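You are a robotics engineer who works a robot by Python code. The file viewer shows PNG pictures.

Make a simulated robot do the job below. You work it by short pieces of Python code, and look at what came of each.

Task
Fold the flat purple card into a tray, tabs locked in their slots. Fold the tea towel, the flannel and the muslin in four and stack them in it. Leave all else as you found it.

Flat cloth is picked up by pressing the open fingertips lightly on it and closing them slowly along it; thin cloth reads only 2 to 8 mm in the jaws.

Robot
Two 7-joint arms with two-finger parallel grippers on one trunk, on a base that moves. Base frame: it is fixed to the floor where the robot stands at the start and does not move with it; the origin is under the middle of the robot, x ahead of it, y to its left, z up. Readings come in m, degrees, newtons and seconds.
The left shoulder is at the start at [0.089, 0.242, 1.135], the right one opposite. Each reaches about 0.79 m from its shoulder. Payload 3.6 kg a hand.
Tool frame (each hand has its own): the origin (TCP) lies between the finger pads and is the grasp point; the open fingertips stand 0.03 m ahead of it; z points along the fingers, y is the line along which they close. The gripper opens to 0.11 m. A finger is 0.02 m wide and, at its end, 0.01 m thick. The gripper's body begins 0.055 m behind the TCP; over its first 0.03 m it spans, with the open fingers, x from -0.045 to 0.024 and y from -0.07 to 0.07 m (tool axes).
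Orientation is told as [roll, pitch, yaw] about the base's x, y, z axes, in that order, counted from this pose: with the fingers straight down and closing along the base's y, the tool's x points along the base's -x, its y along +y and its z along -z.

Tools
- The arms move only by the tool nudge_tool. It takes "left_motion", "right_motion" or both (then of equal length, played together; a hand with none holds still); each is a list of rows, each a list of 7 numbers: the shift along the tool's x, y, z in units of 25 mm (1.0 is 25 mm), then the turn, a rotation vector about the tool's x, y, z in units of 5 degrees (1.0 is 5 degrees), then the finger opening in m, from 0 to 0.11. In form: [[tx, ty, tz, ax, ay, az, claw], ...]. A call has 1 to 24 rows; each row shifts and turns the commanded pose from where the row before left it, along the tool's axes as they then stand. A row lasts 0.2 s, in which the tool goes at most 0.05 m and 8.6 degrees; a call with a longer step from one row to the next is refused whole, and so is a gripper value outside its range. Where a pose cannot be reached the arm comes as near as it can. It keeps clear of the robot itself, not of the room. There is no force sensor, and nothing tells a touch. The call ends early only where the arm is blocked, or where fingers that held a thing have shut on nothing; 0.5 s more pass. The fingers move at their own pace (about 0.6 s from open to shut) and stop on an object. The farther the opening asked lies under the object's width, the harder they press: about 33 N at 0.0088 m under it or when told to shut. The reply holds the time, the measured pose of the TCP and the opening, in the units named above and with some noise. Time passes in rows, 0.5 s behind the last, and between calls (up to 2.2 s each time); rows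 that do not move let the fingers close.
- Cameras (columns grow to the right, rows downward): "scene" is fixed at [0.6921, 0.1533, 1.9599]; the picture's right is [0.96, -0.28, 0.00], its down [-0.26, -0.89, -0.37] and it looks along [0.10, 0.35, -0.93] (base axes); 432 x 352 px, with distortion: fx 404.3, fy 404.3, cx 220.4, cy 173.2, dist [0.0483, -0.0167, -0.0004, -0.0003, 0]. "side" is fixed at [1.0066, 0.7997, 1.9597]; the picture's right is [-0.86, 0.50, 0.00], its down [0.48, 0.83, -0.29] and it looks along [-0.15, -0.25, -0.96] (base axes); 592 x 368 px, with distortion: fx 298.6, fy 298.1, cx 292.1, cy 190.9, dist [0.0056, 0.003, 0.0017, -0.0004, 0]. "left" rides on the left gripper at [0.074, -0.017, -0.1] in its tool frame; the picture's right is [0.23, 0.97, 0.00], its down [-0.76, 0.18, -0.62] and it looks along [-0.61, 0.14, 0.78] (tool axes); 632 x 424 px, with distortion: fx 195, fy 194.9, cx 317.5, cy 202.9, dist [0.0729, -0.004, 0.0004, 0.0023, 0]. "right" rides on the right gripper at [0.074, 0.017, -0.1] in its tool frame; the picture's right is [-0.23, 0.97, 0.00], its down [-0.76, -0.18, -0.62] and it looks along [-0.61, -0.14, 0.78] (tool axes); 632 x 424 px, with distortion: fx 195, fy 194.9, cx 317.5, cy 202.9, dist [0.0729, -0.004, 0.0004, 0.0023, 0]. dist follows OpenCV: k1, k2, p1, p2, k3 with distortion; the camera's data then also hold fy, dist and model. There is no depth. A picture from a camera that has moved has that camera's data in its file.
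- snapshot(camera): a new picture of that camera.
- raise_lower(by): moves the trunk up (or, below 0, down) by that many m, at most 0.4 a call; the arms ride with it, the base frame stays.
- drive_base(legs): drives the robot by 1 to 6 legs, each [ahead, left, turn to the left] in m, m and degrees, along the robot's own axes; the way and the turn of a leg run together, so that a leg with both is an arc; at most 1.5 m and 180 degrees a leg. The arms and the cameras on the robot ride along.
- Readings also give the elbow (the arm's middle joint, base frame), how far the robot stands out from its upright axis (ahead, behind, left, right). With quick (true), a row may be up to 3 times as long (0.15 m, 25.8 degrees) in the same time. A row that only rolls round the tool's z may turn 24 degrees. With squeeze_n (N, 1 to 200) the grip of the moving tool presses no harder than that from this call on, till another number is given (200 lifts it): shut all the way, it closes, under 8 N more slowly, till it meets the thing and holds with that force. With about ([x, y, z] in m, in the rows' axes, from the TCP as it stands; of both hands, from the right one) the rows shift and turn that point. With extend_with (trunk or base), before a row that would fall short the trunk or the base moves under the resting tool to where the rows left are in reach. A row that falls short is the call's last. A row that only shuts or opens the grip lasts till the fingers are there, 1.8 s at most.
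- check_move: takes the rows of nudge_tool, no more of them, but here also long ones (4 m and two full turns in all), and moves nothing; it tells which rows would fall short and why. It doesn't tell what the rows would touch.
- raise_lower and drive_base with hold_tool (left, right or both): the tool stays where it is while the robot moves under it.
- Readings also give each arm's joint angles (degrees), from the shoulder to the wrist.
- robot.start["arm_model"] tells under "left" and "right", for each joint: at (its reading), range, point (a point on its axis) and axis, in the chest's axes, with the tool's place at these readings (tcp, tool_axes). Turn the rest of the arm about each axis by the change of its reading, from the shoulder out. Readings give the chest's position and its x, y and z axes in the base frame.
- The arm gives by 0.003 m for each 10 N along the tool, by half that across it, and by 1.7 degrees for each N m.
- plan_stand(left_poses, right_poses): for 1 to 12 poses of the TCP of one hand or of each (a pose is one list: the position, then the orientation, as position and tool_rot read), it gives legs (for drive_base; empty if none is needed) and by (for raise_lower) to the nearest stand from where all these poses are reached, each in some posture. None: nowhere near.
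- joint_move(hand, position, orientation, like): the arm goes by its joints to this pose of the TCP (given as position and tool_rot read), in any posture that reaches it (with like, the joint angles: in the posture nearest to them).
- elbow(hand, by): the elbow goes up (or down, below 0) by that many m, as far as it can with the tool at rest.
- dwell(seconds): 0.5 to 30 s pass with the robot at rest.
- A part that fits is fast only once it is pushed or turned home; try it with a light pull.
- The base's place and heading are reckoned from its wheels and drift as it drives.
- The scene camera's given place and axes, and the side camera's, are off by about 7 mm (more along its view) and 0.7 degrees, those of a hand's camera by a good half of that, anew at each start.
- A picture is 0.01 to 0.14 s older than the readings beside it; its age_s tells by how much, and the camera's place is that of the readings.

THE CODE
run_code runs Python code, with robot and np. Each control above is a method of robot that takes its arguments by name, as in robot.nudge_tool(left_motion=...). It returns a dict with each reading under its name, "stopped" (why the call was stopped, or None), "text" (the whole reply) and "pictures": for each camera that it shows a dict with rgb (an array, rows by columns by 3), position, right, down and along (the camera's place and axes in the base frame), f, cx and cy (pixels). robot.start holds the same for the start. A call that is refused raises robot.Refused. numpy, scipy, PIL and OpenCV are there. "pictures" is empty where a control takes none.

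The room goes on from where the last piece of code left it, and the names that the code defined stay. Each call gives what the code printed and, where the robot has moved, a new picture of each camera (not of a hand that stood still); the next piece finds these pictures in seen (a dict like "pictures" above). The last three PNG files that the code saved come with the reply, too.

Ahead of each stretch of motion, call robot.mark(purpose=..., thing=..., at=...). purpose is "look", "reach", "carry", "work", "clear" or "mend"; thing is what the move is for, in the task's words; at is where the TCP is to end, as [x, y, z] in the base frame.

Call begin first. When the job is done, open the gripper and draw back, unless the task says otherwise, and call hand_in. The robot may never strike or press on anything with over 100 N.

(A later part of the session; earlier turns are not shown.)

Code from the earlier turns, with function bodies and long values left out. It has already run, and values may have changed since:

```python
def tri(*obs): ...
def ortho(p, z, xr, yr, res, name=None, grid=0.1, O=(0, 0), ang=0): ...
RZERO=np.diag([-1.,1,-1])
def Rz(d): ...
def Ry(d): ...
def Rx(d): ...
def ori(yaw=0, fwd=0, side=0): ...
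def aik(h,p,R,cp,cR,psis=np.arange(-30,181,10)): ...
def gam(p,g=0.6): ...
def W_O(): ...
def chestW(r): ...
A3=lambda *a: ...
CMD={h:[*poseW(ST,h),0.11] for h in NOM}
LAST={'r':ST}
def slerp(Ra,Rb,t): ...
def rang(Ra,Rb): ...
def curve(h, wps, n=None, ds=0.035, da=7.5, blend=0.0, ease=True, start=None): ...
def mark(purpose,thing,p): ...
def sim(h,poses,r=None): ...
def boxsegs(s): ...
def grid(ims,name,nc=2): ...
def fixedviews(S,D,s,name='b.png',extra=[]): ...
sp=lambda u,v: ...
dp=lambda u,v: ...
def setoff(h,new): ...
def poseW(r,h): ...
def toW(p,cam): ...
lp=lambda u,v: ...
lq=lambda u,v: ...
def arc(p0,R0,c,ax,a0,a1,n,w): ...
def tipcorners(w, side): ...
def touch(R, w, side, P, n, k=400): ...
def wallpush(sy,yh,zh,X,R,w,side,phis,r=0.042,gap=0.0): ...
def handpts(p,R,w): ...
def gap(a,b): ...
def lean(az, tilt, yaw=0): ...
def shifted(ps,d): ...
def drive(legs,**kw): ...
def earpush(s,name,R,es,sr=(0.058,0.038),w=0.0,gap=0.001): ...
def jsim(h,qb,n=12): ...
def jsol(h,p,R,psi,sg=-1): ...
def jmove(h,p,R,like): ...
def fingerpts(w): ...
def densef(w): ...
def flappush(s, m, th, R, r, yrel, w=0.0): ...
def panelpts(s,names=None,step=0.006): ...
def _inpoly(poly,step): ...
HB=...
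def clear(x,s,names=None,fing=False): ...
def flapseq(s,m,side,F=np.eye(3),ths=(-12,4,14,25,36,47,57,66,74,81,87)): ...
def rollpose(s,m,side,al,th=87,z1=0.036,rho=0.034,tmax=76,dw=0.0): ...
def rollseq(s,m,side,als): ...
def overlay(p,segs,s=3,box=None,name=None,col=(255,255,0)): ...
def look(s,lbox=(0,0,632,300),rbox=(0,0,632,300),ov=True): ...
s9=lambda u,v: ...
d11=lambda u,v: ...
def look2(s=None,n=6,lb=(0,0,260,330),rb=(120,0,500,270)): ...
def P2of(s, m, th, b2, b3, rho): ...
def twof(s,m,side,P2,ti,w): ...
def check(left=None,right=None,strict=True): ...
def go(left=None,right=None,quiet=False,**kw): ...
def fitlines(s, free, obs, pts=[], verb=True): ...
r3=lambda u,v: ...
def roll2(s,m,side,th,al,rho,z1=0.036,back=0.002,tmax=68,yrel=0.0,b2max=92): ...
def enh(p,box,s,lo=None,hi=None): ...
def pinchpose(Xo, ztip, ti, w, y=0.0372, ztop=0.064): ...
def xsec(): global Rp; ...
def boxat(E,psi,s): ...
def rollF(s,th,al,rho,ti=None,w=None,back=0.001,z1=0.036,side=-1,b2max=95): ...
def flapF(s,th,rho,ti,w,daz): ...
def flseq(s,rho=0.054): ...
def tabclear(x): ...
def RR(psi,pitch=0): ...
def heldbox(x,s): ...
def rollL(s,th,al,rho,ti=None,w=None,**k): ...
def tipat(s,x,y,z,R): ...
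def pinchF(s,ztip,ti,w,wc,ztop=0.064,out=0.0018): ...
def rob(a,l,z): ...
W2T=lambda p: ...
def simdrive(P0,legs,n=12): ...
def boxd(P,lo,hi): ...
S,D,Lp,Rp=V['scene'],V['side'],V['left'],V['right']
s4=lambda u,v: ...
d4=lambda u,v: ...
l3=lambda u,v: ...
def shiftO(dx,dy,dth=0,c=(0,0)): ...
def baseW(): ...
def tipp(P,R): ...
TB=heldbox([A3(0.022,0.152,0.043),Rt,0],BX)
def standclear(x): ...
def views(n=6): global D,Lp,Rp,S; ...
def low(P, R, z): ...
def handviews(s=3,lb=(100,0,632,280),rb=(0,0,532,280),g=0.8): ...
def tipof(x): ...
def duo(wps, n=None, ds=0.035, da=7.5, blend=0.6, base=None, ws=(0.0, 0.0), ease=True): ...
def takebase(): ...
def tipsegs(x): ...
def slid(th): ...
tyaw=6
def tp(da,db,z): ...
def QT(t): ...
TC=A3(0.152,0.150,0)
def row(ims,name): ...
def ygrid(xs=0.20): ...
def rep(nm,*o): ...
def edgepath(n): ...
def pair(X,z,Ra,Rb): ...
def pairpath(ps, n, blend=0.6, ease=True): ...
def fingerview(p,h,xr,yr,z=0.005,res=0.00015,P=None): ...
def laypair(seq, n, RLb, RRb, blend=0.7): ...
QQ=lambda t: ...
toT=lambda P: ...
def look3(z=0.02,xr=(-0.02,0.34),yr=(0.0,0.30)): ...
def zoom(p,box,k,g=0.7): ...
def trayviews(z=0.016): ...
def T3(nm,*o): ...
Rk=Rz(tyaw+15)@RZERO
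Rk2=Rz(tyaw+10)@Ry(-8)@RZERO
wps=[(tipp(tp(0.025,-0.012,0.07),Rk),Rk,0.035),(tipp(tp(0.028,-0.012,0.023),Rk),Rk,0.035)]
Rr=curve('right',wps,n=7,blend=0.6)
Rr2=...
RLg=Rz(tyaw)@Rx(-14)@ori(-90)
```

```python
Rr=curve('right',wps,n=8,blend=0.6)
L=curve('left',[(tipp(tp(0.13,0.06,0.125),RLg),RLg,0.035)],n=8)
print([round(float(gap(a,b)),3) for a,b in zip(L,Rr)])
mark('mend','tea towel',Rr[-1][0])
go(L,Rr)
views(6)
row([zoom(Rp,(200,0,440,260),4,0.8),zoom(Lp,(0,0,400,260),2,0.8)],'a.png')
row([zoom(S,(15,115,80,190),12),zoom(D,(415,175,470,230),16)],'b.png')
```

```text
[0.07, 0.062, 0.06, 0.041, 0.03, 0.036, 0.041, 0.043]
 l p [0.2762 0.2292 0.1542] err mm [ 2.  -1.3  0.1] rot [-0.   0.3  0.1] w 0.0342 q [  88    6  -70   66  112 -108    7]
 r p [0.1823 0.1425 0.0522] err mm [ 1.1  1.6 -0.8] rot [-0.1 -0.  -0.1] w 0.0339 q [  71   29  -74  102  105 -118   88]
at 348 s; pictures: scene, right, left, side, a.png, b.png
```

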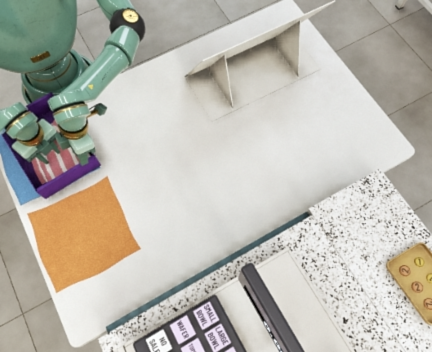

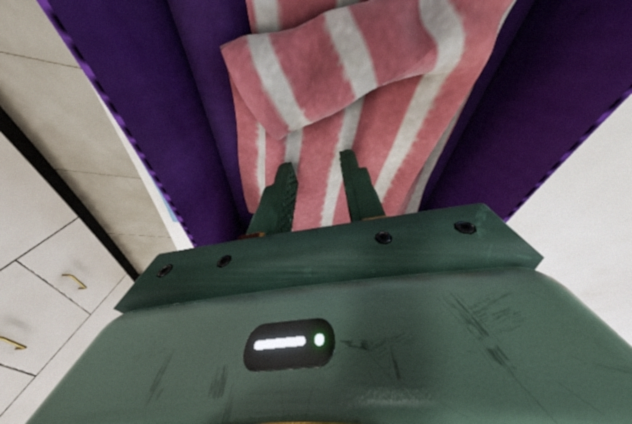

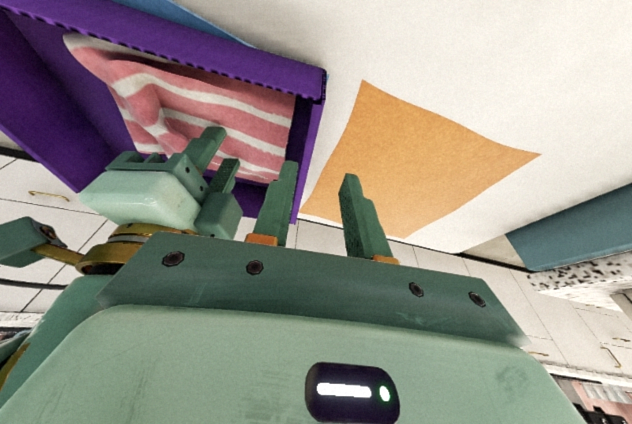

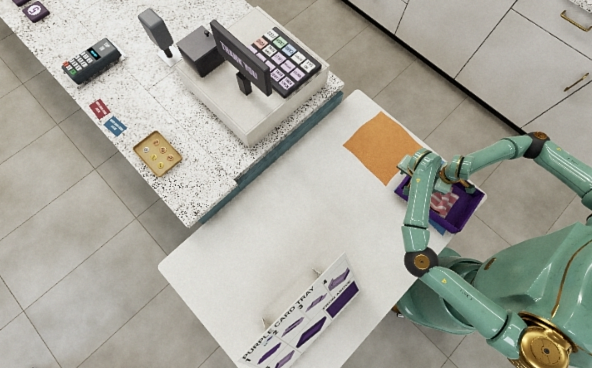

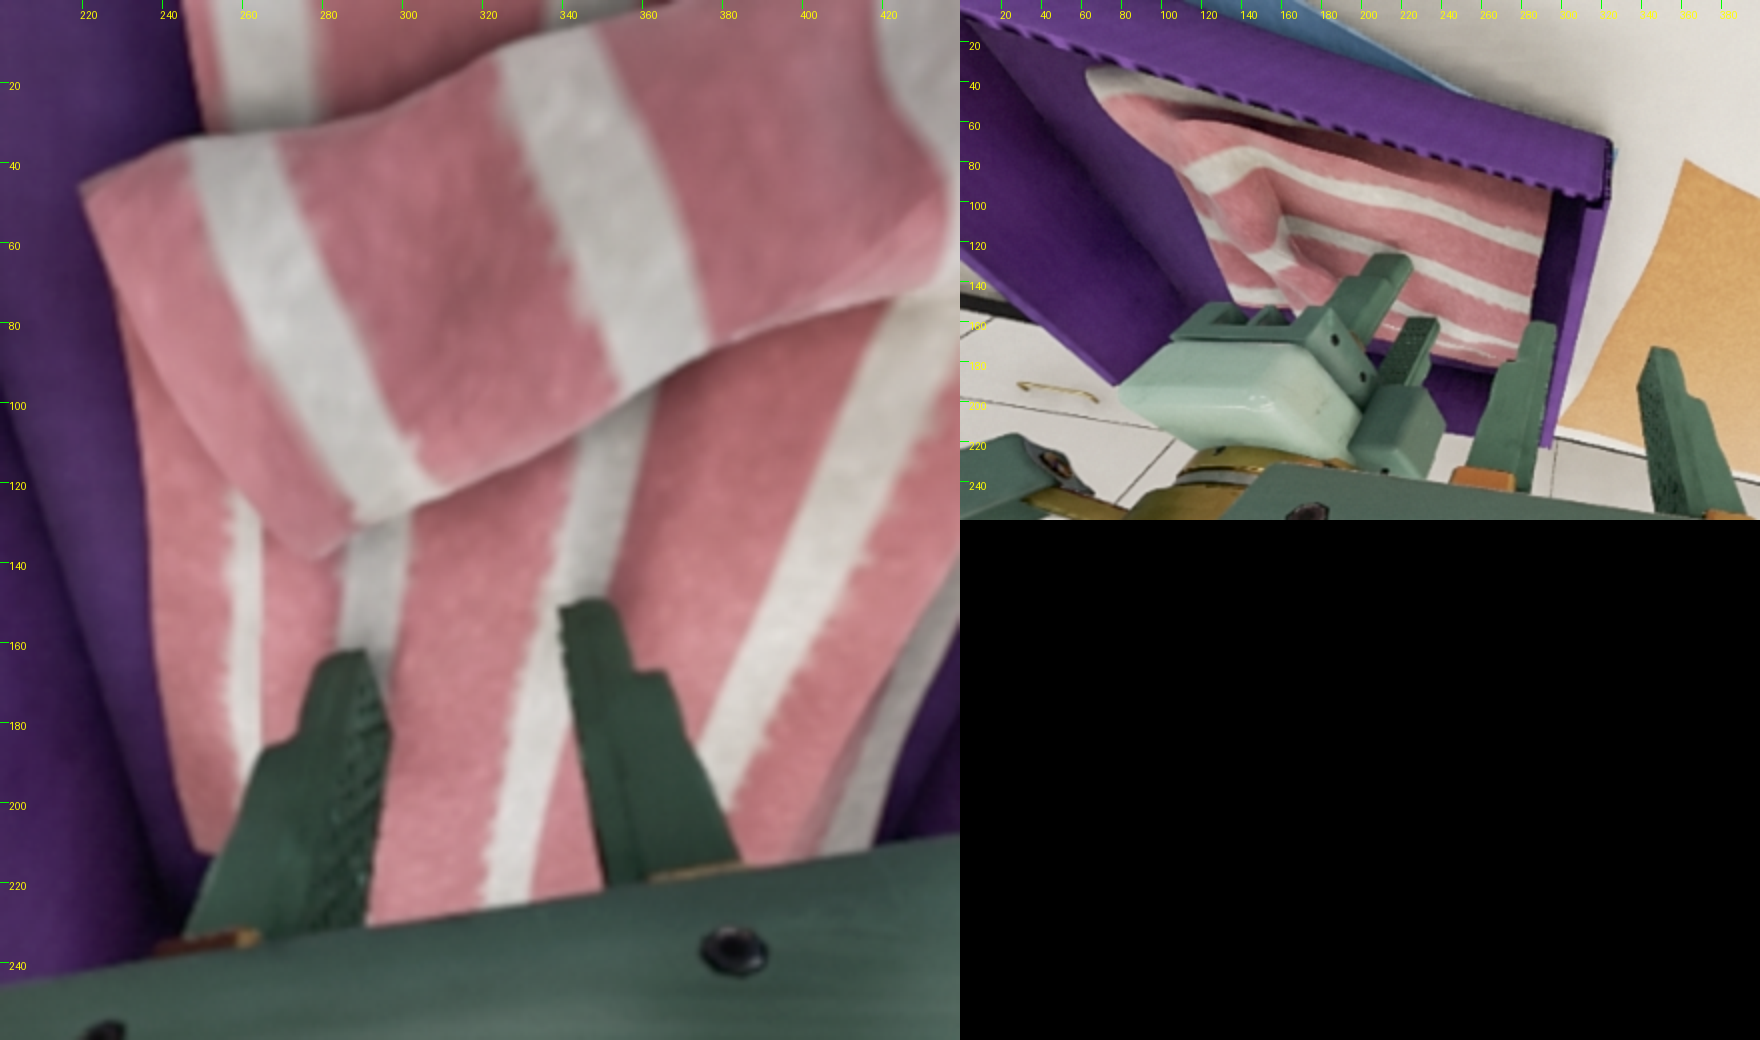

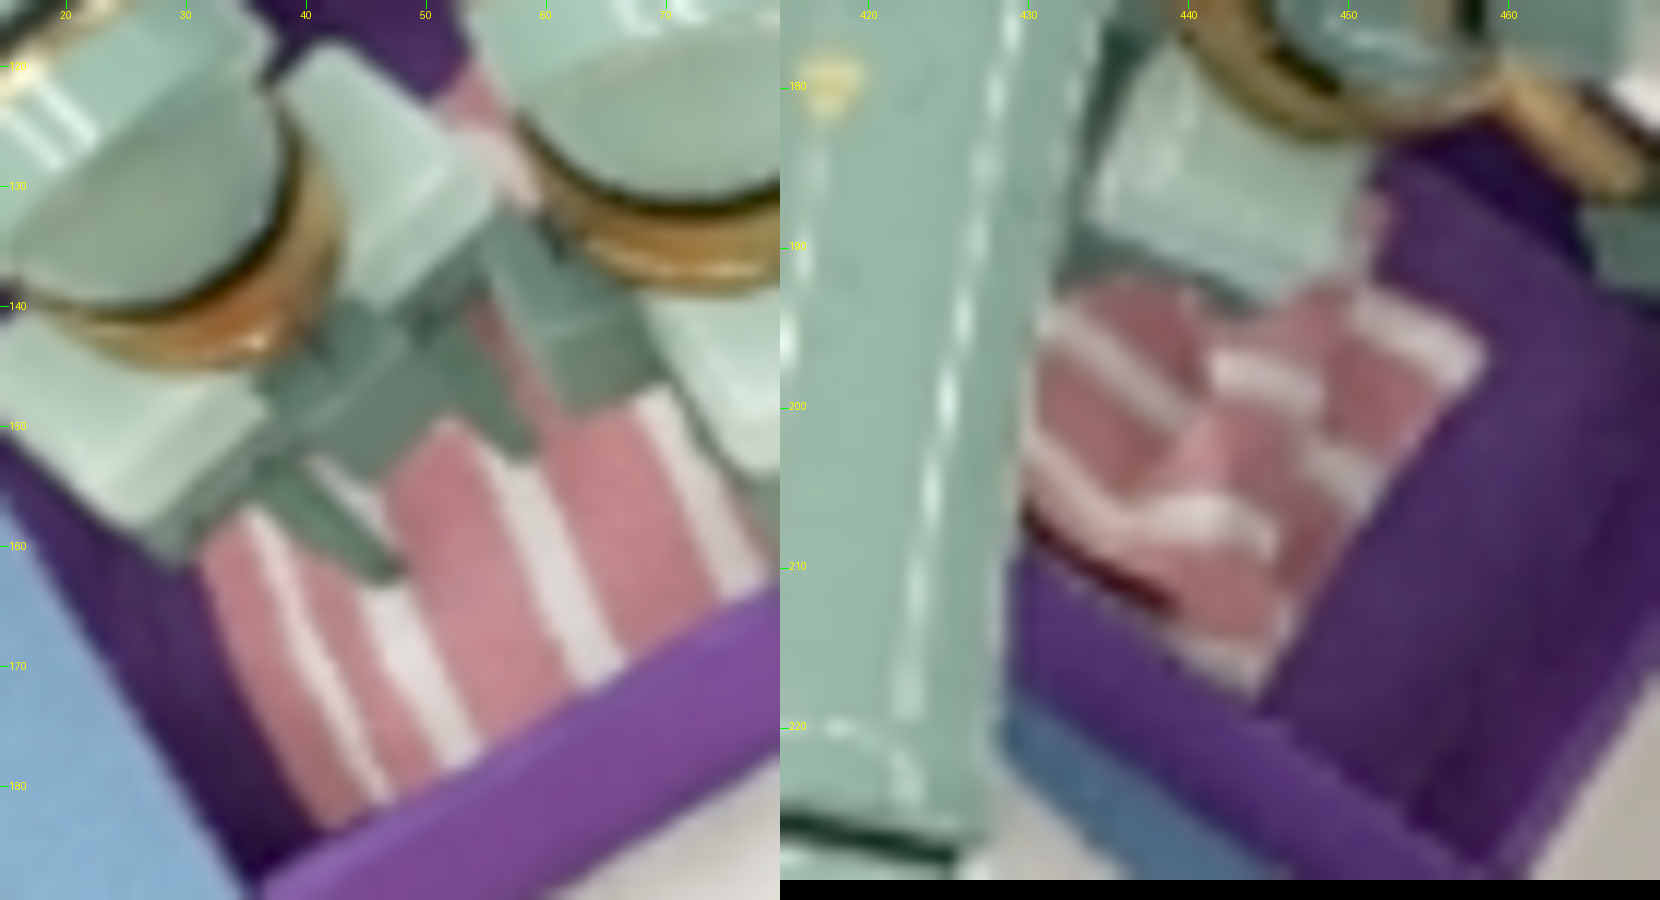

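```python
Rr2=curve('right',[(tipp(tp(-0.008,-0.018,0.0235),Rk),Rk,0.035),(tipp(tp(-0.036,-0.022,0.038),Rk),Rk,0.035),(tipp(tp(-0.066,-0.026,0.04),Rk2),Rk2,0.035),(tipp(tp(-0.078,-0.026,0.08),Rk2),Rk2,0.035)],n=12,blend=0.15)
mark('mend','tea towel',Rr2[-1][0])
go(None,Rr2)
views(6)
row([zoom(Rp,(200,0,440,260),4,0.8),zoom(Lp,(0,0,400,260),2,0.8)],'a.png')
row([zoom(S,(10,110,85,190),11),zoom(D,(410,170,470,230),15)],'b.png')
```

```text
r p [0.0748 0.1155 0.1093] err mm [ 1.6  0.6 -0.4] rot [0.1 0.  0.3] w 0.0339 q [  76   42  -78  136  107 -120  115]
at 350 s; pictures: scene, right, side, a.png, b.png
```

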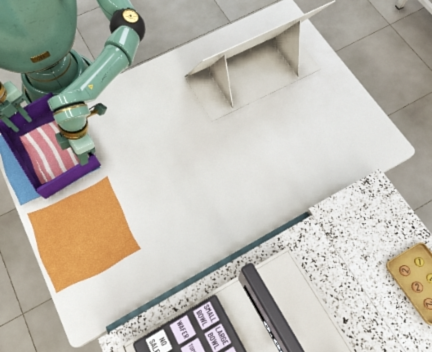

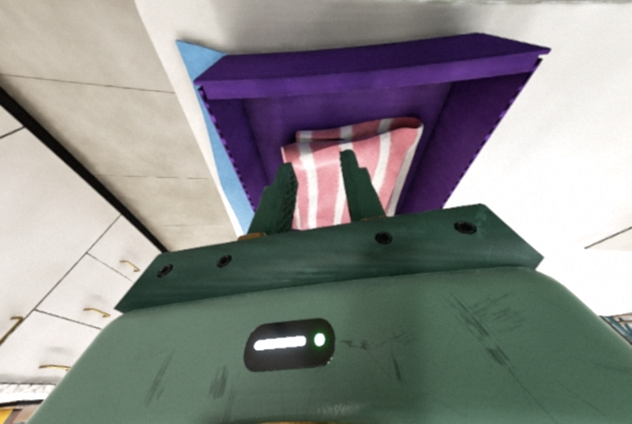

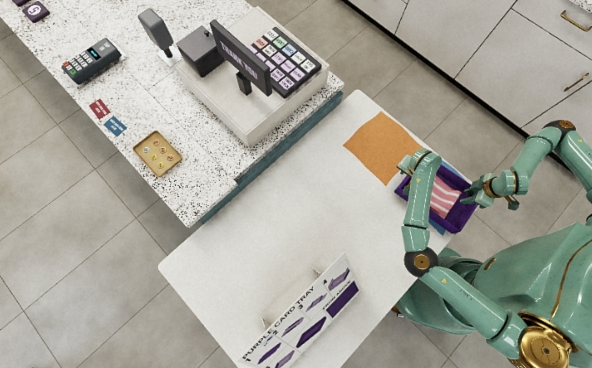

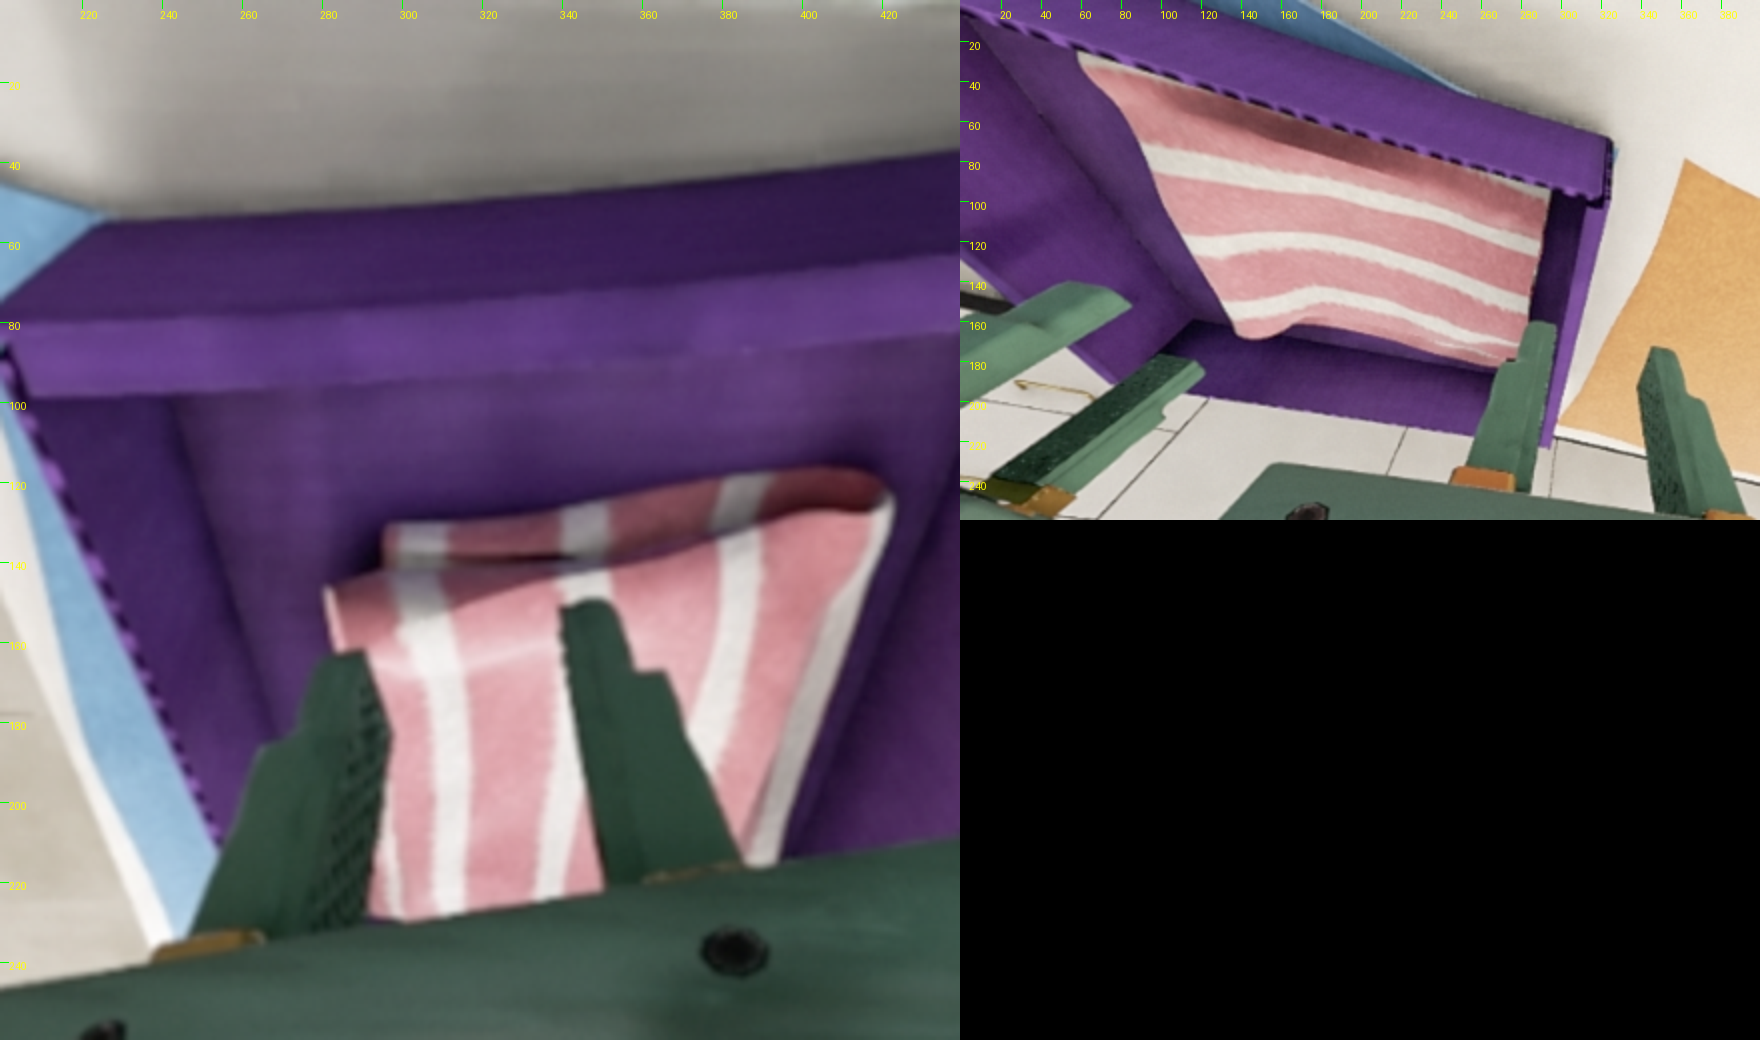

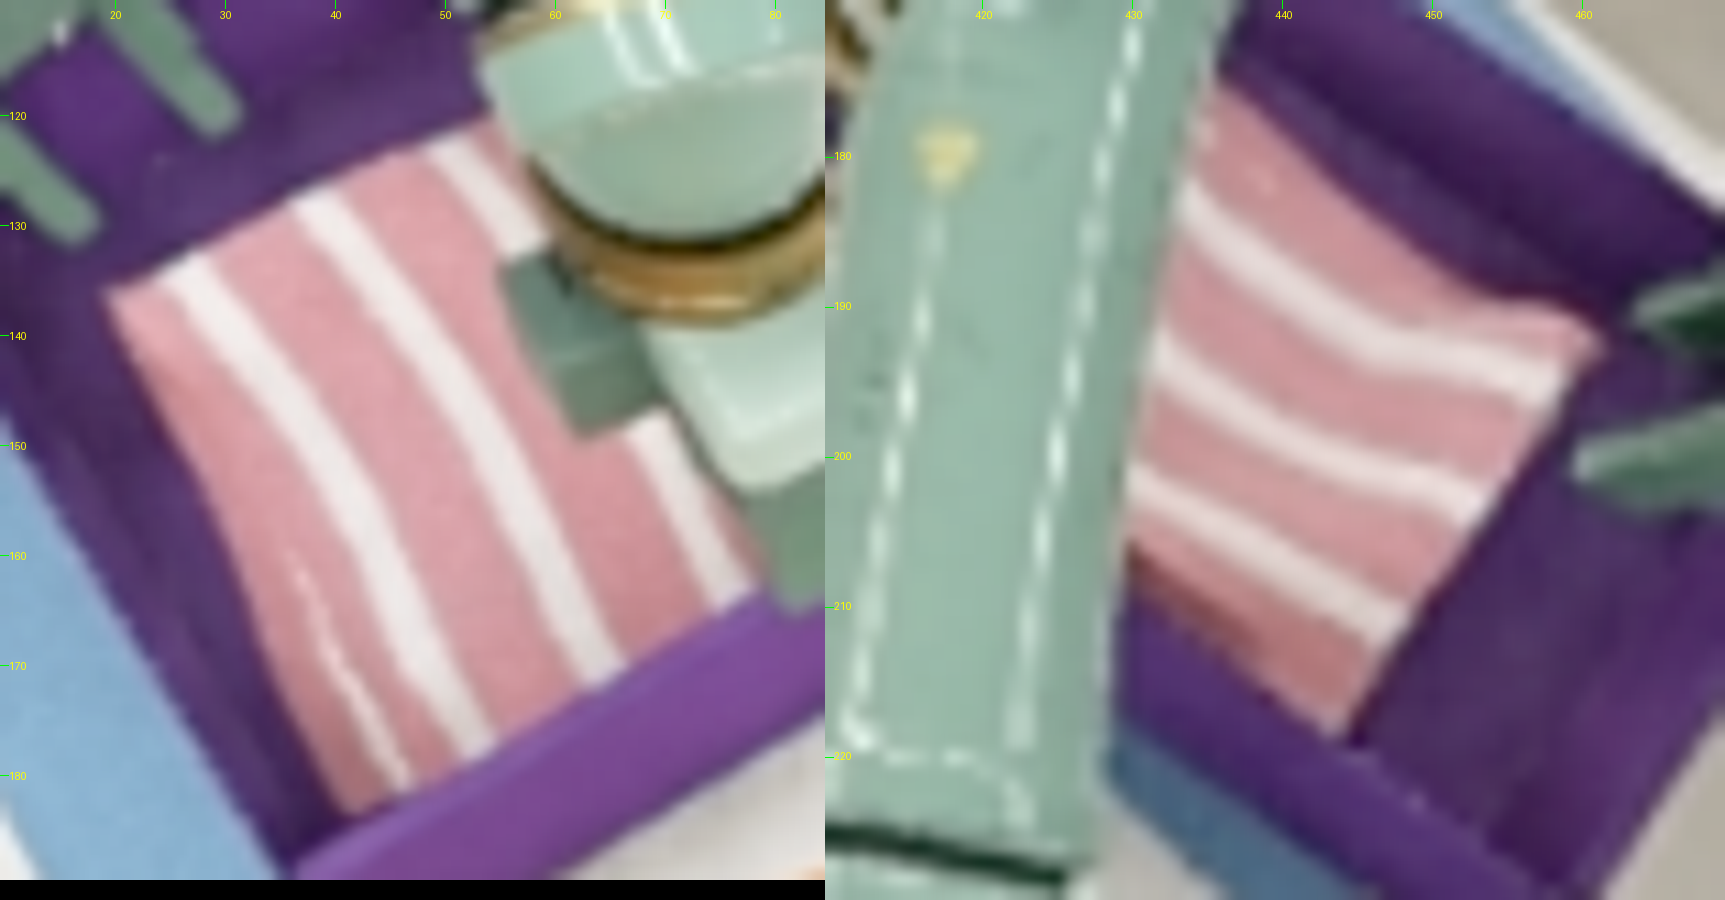

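```python
print(HB)
cp,cR=chestW(LAST['r']);print(cp,cR.round(3))
def pairR(yaw,lean_f,tl=14,tr=14):
    # hands side by side across the heading 'yaw', closing along it, cameras outward, leaning ahead by lean_f
    Q=Rz(yaw)@Ry(-lean_f)
    return Q@Rx(-tl)@ori(-90),Q@Rx(tr)@ori(90)
TN=A3([0.22,0.41,0])
def tpn(da,db,z,T=TN,yaw=6):return T+Rz(yaw)@A3([da,db,z])
for adv in(0,0.05):
    c=cp+A3([adv,0,0]);print('ADV',adv)
    for da,z,lf in((-0.045,0.30,35),(-0.045,0.25,30),(0.09,0.14,25),(-0.02,0.045,25)):
        RLx,RRx=pairR(6,lf)
        a=[tipp(tpn(da,0.05,z),RLx),RLx,0];b=[tipp(tpn(da,-0.05,z),RRx),RRx,0]
        o=[[t for t in aik(h,x[0],x[1],c,cR,np.arange(-10,141,10)) if t[2]>3 and t[1][5]<0] for h,x in(('left',a),('right',b))]
        print(da,z,lf,'gap',round(gap(a,b),3),[(min(t[0] for t in k),max(t[0] for t in k),max(k,key=lambda t:t[2])[1].round().astype(int).tolist()) if k else None for k in o])
```

```text
{'body': ((-0.024, -0.058, -0.115), (0.024, 0.058, -0.055)), 'block': ((-0.046, -0.02, -0.115), (-0.024, 0.02, -0.07)), 'cam': ((0.058, -0.035, -0.125), (0.098, 0.035, -0.088)), 'wrist': ((-0.04, -0.04, -0.24), (0.04, 0.04, -0.115))}
[-0.2311  0.2437  0.3549] [[ 0.984 -0.019  0.179]
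 [ 0.018  1.     0.003]
 [-0.179  0.     0.984]]
ADV 0
-0.045 0.3 35 gap 0.061 [(np.int64(50), np.int64(130), [74, 44, -28, 134, 130, -147, 36]), (np.int64(60), np.int64(140), [120, 6, -86, 104, 103, -94, 31])]
-0.045 0.25 30 gap 0.061 [(np.int64(50), np.int64(130), [65, 44, -28, 134, 123, -143, 31]), (np.int64(50), np.int64(140), [117, 6, -91, 104, 102, -88, 29])]
0.09 0.14 25 gap 0.061 [(np.int64(-10), np.int64(130), [57, 31, -28, 101, 89, -121, -12]), (np.int64(30), np.int64(140), [96, -2, -86, 66, 91, -80, -4])]
-0.02 0.045 25 gap 0.061 [(np.int64(-10), np.int64(130), [22, 1, 2, 123, 68, -141, -28]), (np.int64(10), np.int64(140), [78, 5, -86, 93, 72, -90, 18])]
ADV 0.05
-0.045 0.3 35 gap 0.061 [None, (np.int64(70), np.int64(140), [128, 5, -90, 112, 106, -91, 40])]
-0.045 0.25 30 gap 0.061 [None, (np.int64(60), np.int64(140), [117, 5, -88, 112, 103, -95, 41])]
0.09 0.14 25 gap 0.061 [(np.int64(20), np.int64(130), [50, 34, -24, 114, 94, -127, -3]), (np.int64(20), np.int64(140), [95, 2, -86, 81, 89, -86, 9])]
-0.02 0.045 25 gap 0.061 [(np.int64(-10), np.int64(140), [15, -8, 7, 134, 69, -151, -30]), (np.int64(10), np.int64(140), [77, 6, -88, 103, 71, -96, 28])]
at 350 s; pictures: none, as the robot has not moved
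```

```python
I=ortho(gam(Lp,0.7),0.069,(0.06,0.18),(-0.11,0.11),0.0003,None,0.01,O=TC[:2],ang=tyaw)
I2=ortho(gam(S,0.7),0.069,(0.06,0.18),(-0.11,0.11),0.0003,None,0.01,O=TC[:2],ang=tyaw)
I3=ortho(gam(D,0.7),0.069,(0.06,0.18),(-0.11,0.11),0.0003,None,0.01,O=TC[:2],ang=tyaw)
row([I,I2,I3],'a.png')
print(toT(Lp['position']))
```

```text
[0.113 0.162 0.228]
at 350 s; pictures: a.png
```

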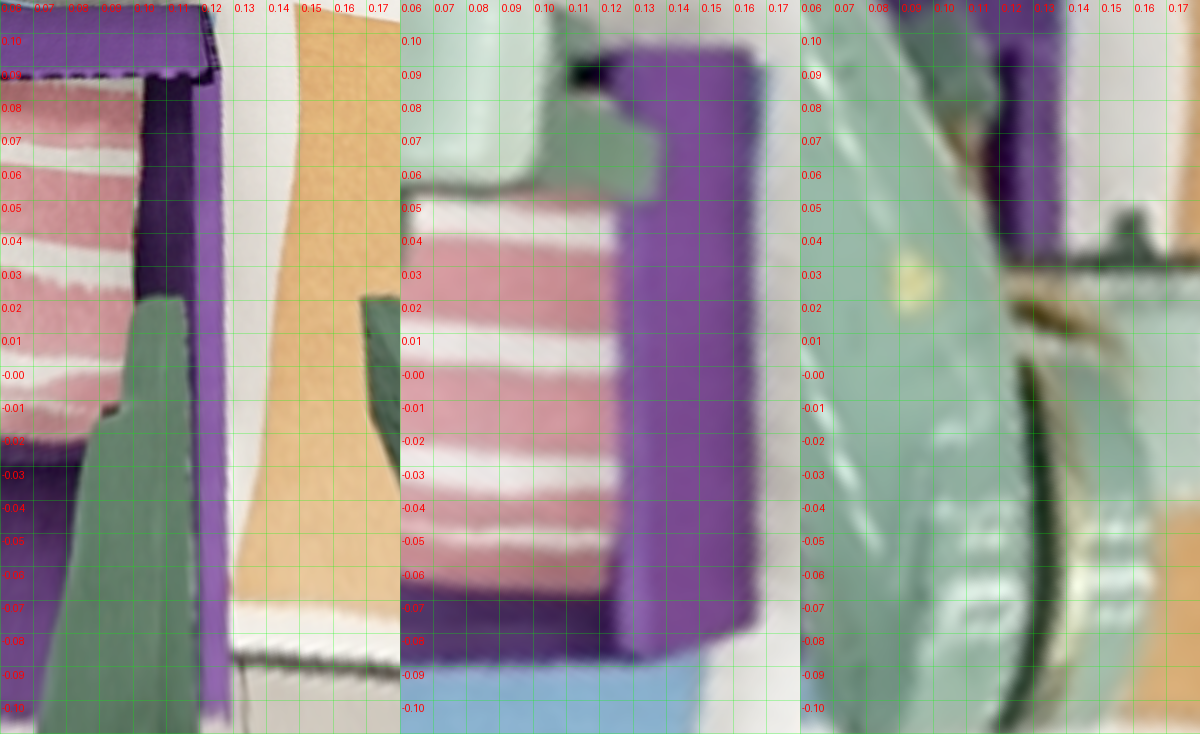

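```python
pg=tipp(tp(0.1212,-0.004,0.034),RLg)
L=curve('left',[(tipp(tp(0.1215,0.008,0.085),RLg),RLg,0.032),(pg,RLg,0.032)],n=10,blend=0.5)
Rv=ori(90)
Rr=curve('right',[(tipp(tp(-0.085,-0.04,0.105),Rk2),slerp(Rk2,Rv,0.2),0.036),(tipp((0.045,0.02,0.115),Rv),Rv,0.04)],n=10,blend=0.5)
print([round(float(gap(a,b)),3) for a,b in zip(L,Rr)],[round(rang(a[1],b[1]),1) for a,b in zip([CMD['right']]+Rr,Rr)])
print([clear(a,TB,fing=True)[0] for a in L],[clear(a,TB,fing=True)[0] for a in Rr])
check(L,Rr)
mark('reach','purple card tray',pg)
go(L,Rr,quick=max(rang(a[1],b[1]) for a,b in zip(Rr,Rr[1:]))>8.5)
views(3)
row([zoom(Lp,(160,0,480,260),3,0.7),zoom(S,(10,120,110,210),9)],'a.png')
```

```text
[0.138, 0.14, 0.142, 0.142, 0.144, 0.149, 0.154, 0.158, 0.162, 0.165] [np.float64(4.1), np.float64(8.3), np.float64(8.3), np.float64(8.3), np.float64(8.3), np.float64(8.3), np.float64(8.3), np.float64(8.3), np.float64(8.3), np.float64(4.1)]
[0.051, 0.043, 0.034, 0.026, 0.017, 0.008, 0.004, 0.004, 0.004, 0.004] [0.035, 0.037, 0.038, 0.037, 0.038, 0.039, 0.041, 0.043, 0.045, 0.048]
check 10 every row is in reach
 l p [0.2742 0.1646 0.0643] err mm [ 2.  -1.3  1.2] rot [ 0.2  0.2 -0.1] w 0.0342 q [ 80  -8 -73  49  99 -96  -3]
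 r p [0.0466 0.0208 0.1449] err mm [ 1.6  0.8 -0.1] rot [-0.   0.1  0.4] w 0.0399 q [  69   60  -61  142  127 -128   34]
at 353 s; pictures: scene, right, left, side, a.png
```

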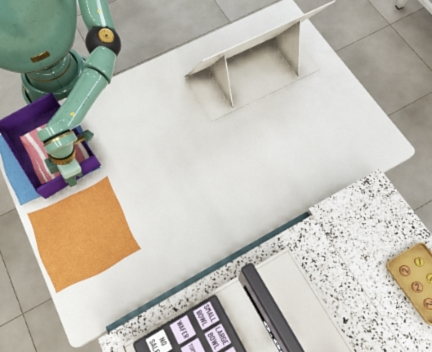

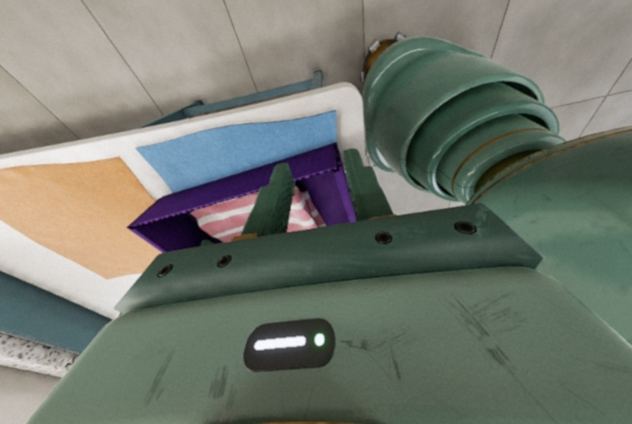

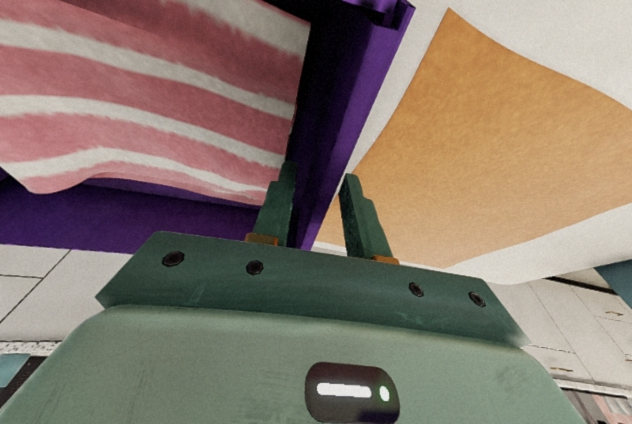

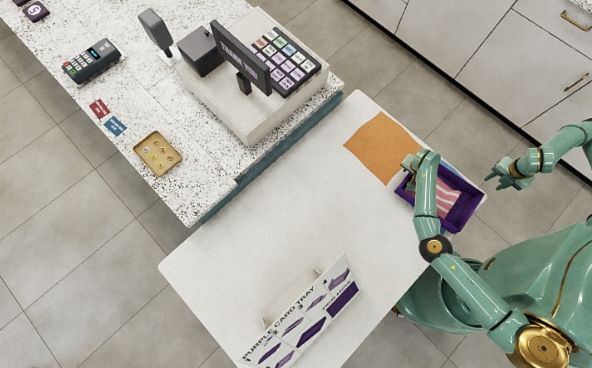

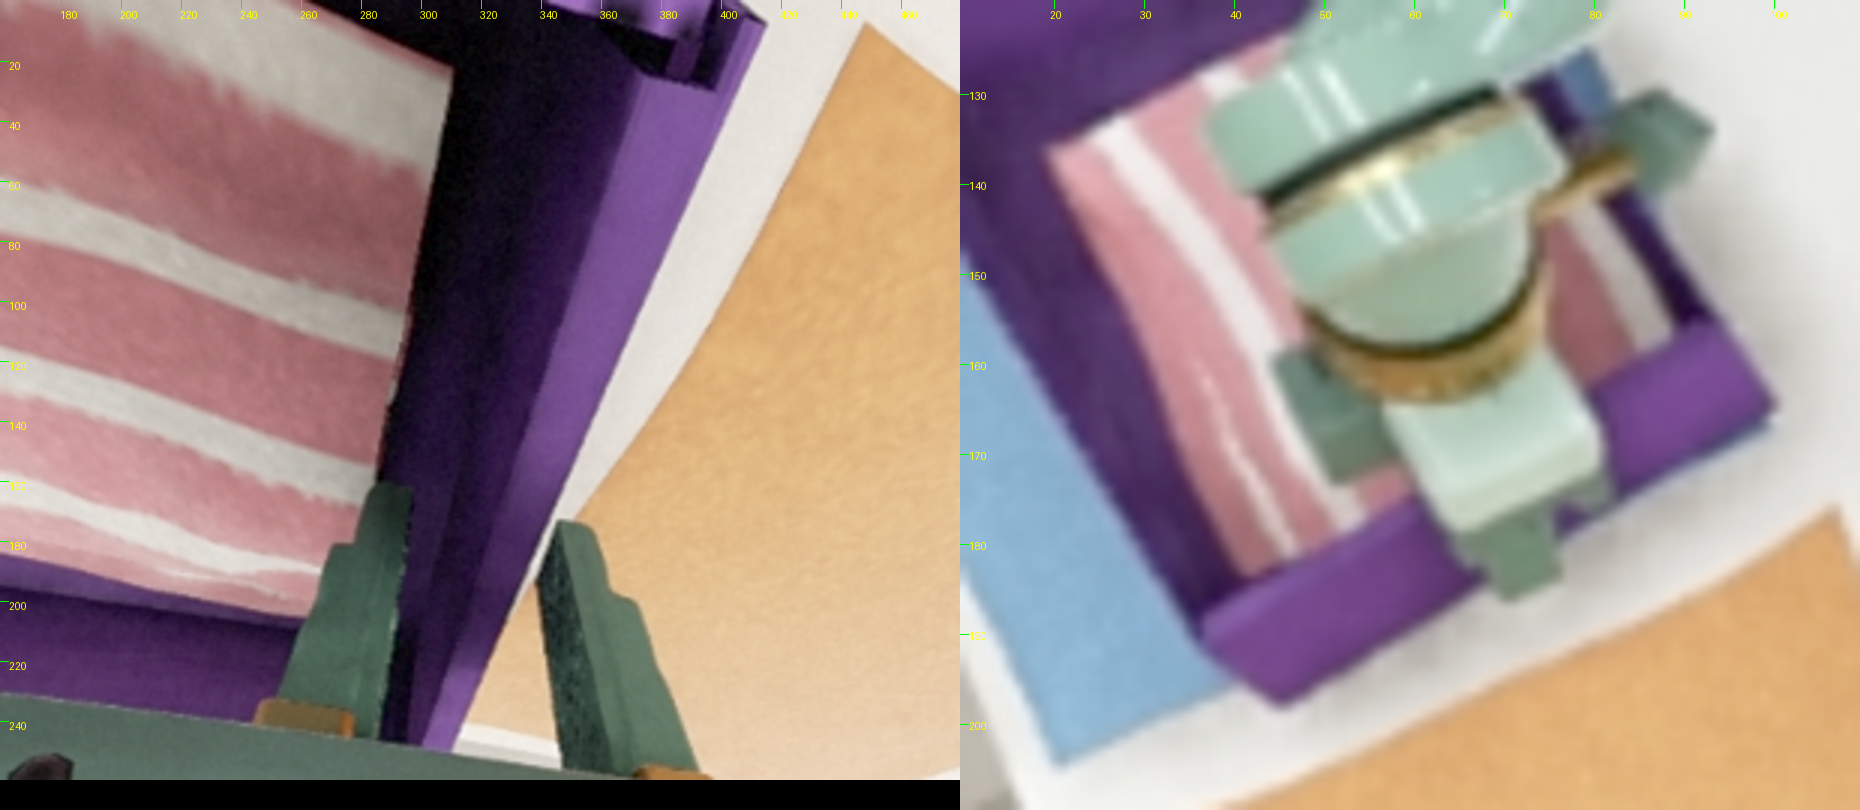

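```python
pg=CMD['left'][0]+Rz(tyaw)@A3([0.001,0,0])
dT=TN-A3([TC[0],TC[1],0]);print(dT)
carry=curve('left',[(pg+A3([0,0,0.035]),RLg,0),(pg+dT+A3([0,0,0.035]),RLg,0),(pg+dT+A3([0,0,0.004]),RLg,0)],n=15,blend=0.5,start=[pg,RLg,0])+[[pg+dT+A3([0,0,-0.001]),RLg,0]]
print([standclear(x) for x in carry[-4:]])
check([[pg,RLg,0]]+carry)
mark('reach','purple card tray',pg)
r=go([[pg,RLg,0.014],[pg,RLg,0.0]],squeeze_n=30)
if 0.006<r['left_gripper_width']<0.012:
    mark('carry','purple card tray',carry[-1][0])
    go(carry)
views(4)
row([ortho(gam(S,0.8),0.0,(-0.05,0.6),(-0.05,0.65),0.001,None,0.05),ortho(gam(D,0.8),0.0,(-0.05,0.6),(-0.05,0.65),0.001,None,0.05)],'a.png')
```

```text
[0.068 0.26  0.   ]
[np.float64(0.113), np.float64(0.113), np.float64(0.116), np.float64(0.118)]
check 17 every row is in reach
 l p [0.275  0.1641 0.0641] err mm [ 1.8 -1.9  1. ] rot [-0.1  0.3  0. ] w 0.0087 q [ 80  -8 -73  49  99 -95  -4]
 l p [0.3427 0.4254 0.0619] err mm [ 1.5 -0.6 -0.2] rot [-0.1  0.2  0.3] w 0.0087 q [  79   20  -64   52  106 -102  -27]
at 357 s; pictures: scene, left, side, a.png
```

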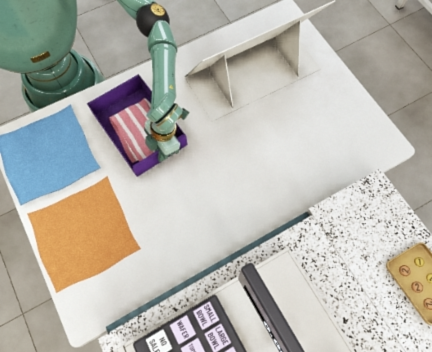

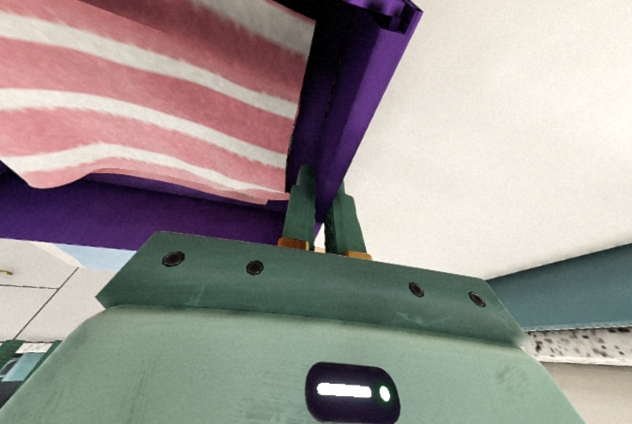

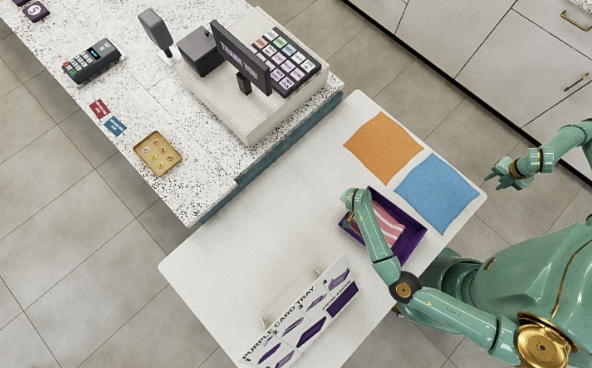

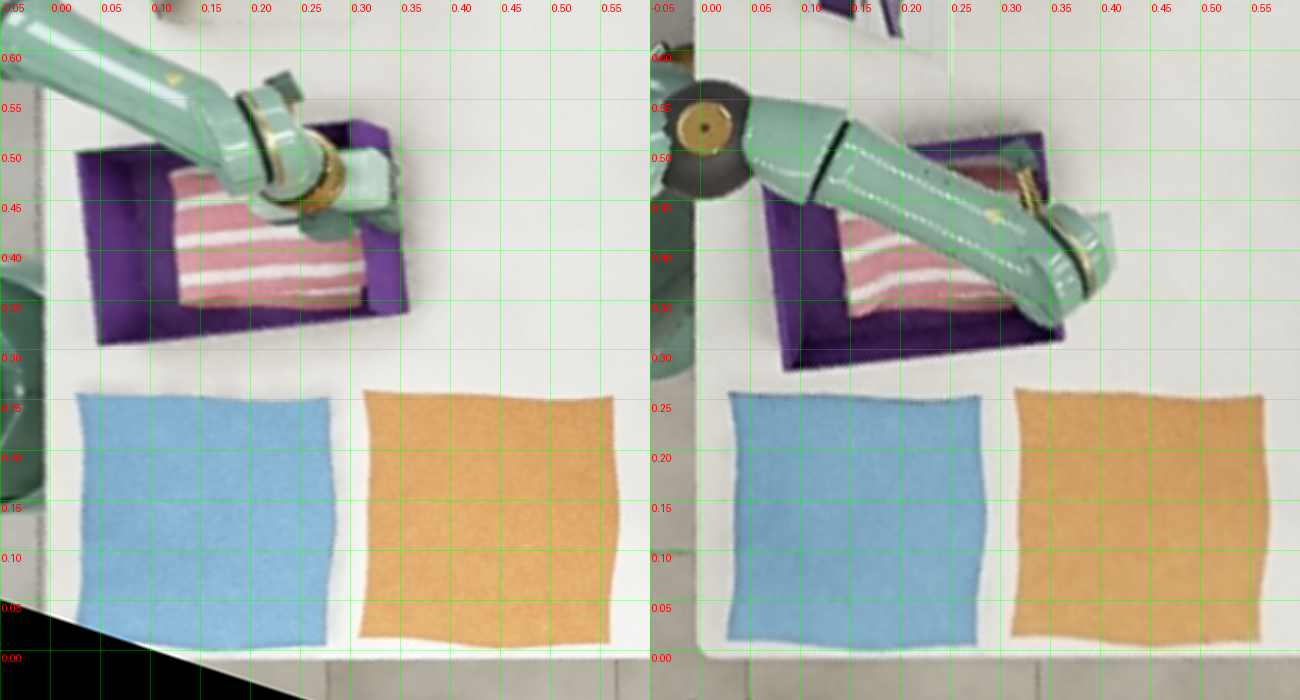

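```python
TB0=dict(TB);TC0=TC.copy()
TB=dict(TB,x=TB['x']+dT[0],y=TB['y']+dT[1],z=TB.get('z',0)-0.001);TC=TC+dT
print(TB0,TC,toT(tipof(CMD['left'])),tp(0,0,0))
Lv=ori(-90);Rv=ori(90)
p0=CMD['left'][0]
L=[[p0,RLg,0.03]]
L+=curve('left',[(p0+A3([0,0,0.07]),RLg,0.032),(tipp((0.075,0.262,0.10),Lv),Lv,0.04),(tipp((0.046,0.245,0.03),Lv),Lv,0.04)],n=14,blend=0.8,start=L[-1])
Rr=[list(CMD['right'])]*9+curve('right',[(tipp((0.046,0.024,0.03),Rv),Rv,0.04)],n=6)
print([clear(a,TB,fing=True)[0] for a in L],[round(float(np.linalg.norm(a[0]-b[0])),3) for a,b in zip(L,L[1:])])
check(L,Rr)
sim('left',L[-4:]);sim('right',Rr[-1:])
```

```text
{'x': 0.152, 'y': 0.15, 'z': 0.007, 'yaw': 6, 'wL': 89, 'eLN': 90, 'wR': 89, 'eRN': 90, 'eRF': 90, 'oN': 90, 'sN': 90, 'iN': 90, 'pitch': np.float64(0.0), 'roll': np.float64(0.0), 'oF': 90, 'eLF': 90, 'sF': 90, 'iF': 90} [0.22 0.41 0.  ] [ 0.122 -0.004  0.033] [0.22 0.41 0.  ]
[0.004, 0.004, 0.014, 0.031, 0.042, 0.055, 0.045, 0.037, 0.034, 0.033, 0.033, 0.04, 0.039, 0.047, 0.052] [0.018, 0.034, 0.025, 0.034, 0.035, 0.035, 0.035, 0.035, 0.035, 0.035, 0.034, 0.03, 0.035, 0.018]
check 15 every row is in reach
left [(60, 140), (60, 140), (60, 140), (60, 140)]
right [(60, 130)]
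at 357 s; pictures: scene, side
```

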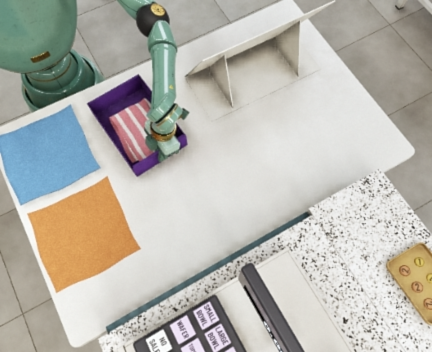

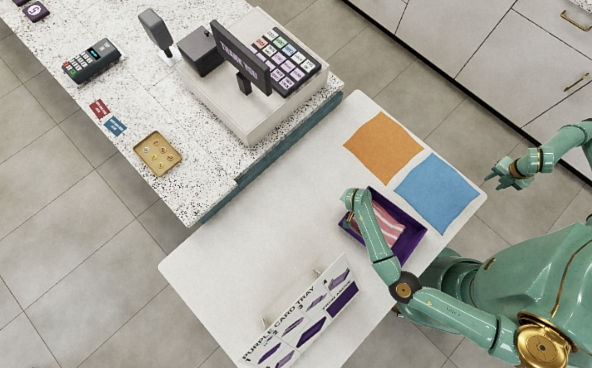

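```python
mark('clear','purple card tray',L[3][0])
go(L[:4],quiet=True) if False else None
mark('reach','flannel',L[-1][0])
go(L,Rr)
views(4)
def fv2(xl,yl,xr_,yr_,z=0.001,name='a.png',res=0.00015):
    row([fingerview(Lp,'left',xl,yl,z,res),fingerview(Rp,'right',xr_,yr_,z,res)],name)
fv2((0.0,0.1),(0.19,0.29),(0.0,0.1),(-0.02,0.08))
```

```text
l p [0.0473 0.2426 0.0603] err mm [ 1.3 -2.4  0.3] rot [-0.2 -0.   0.2] w 0.0387 q [  83   13  -93  115  107 -111   48]
 r p [0.0471 0.025  0.06  ] err mm [ 1.1  1.  -0. ] rot [-0.2  0.1  0.4] w 0.0399 q [  50   57  -60  137  105 -122   24]
at 361 s; pictures: scene, right, left, side, a.png
```

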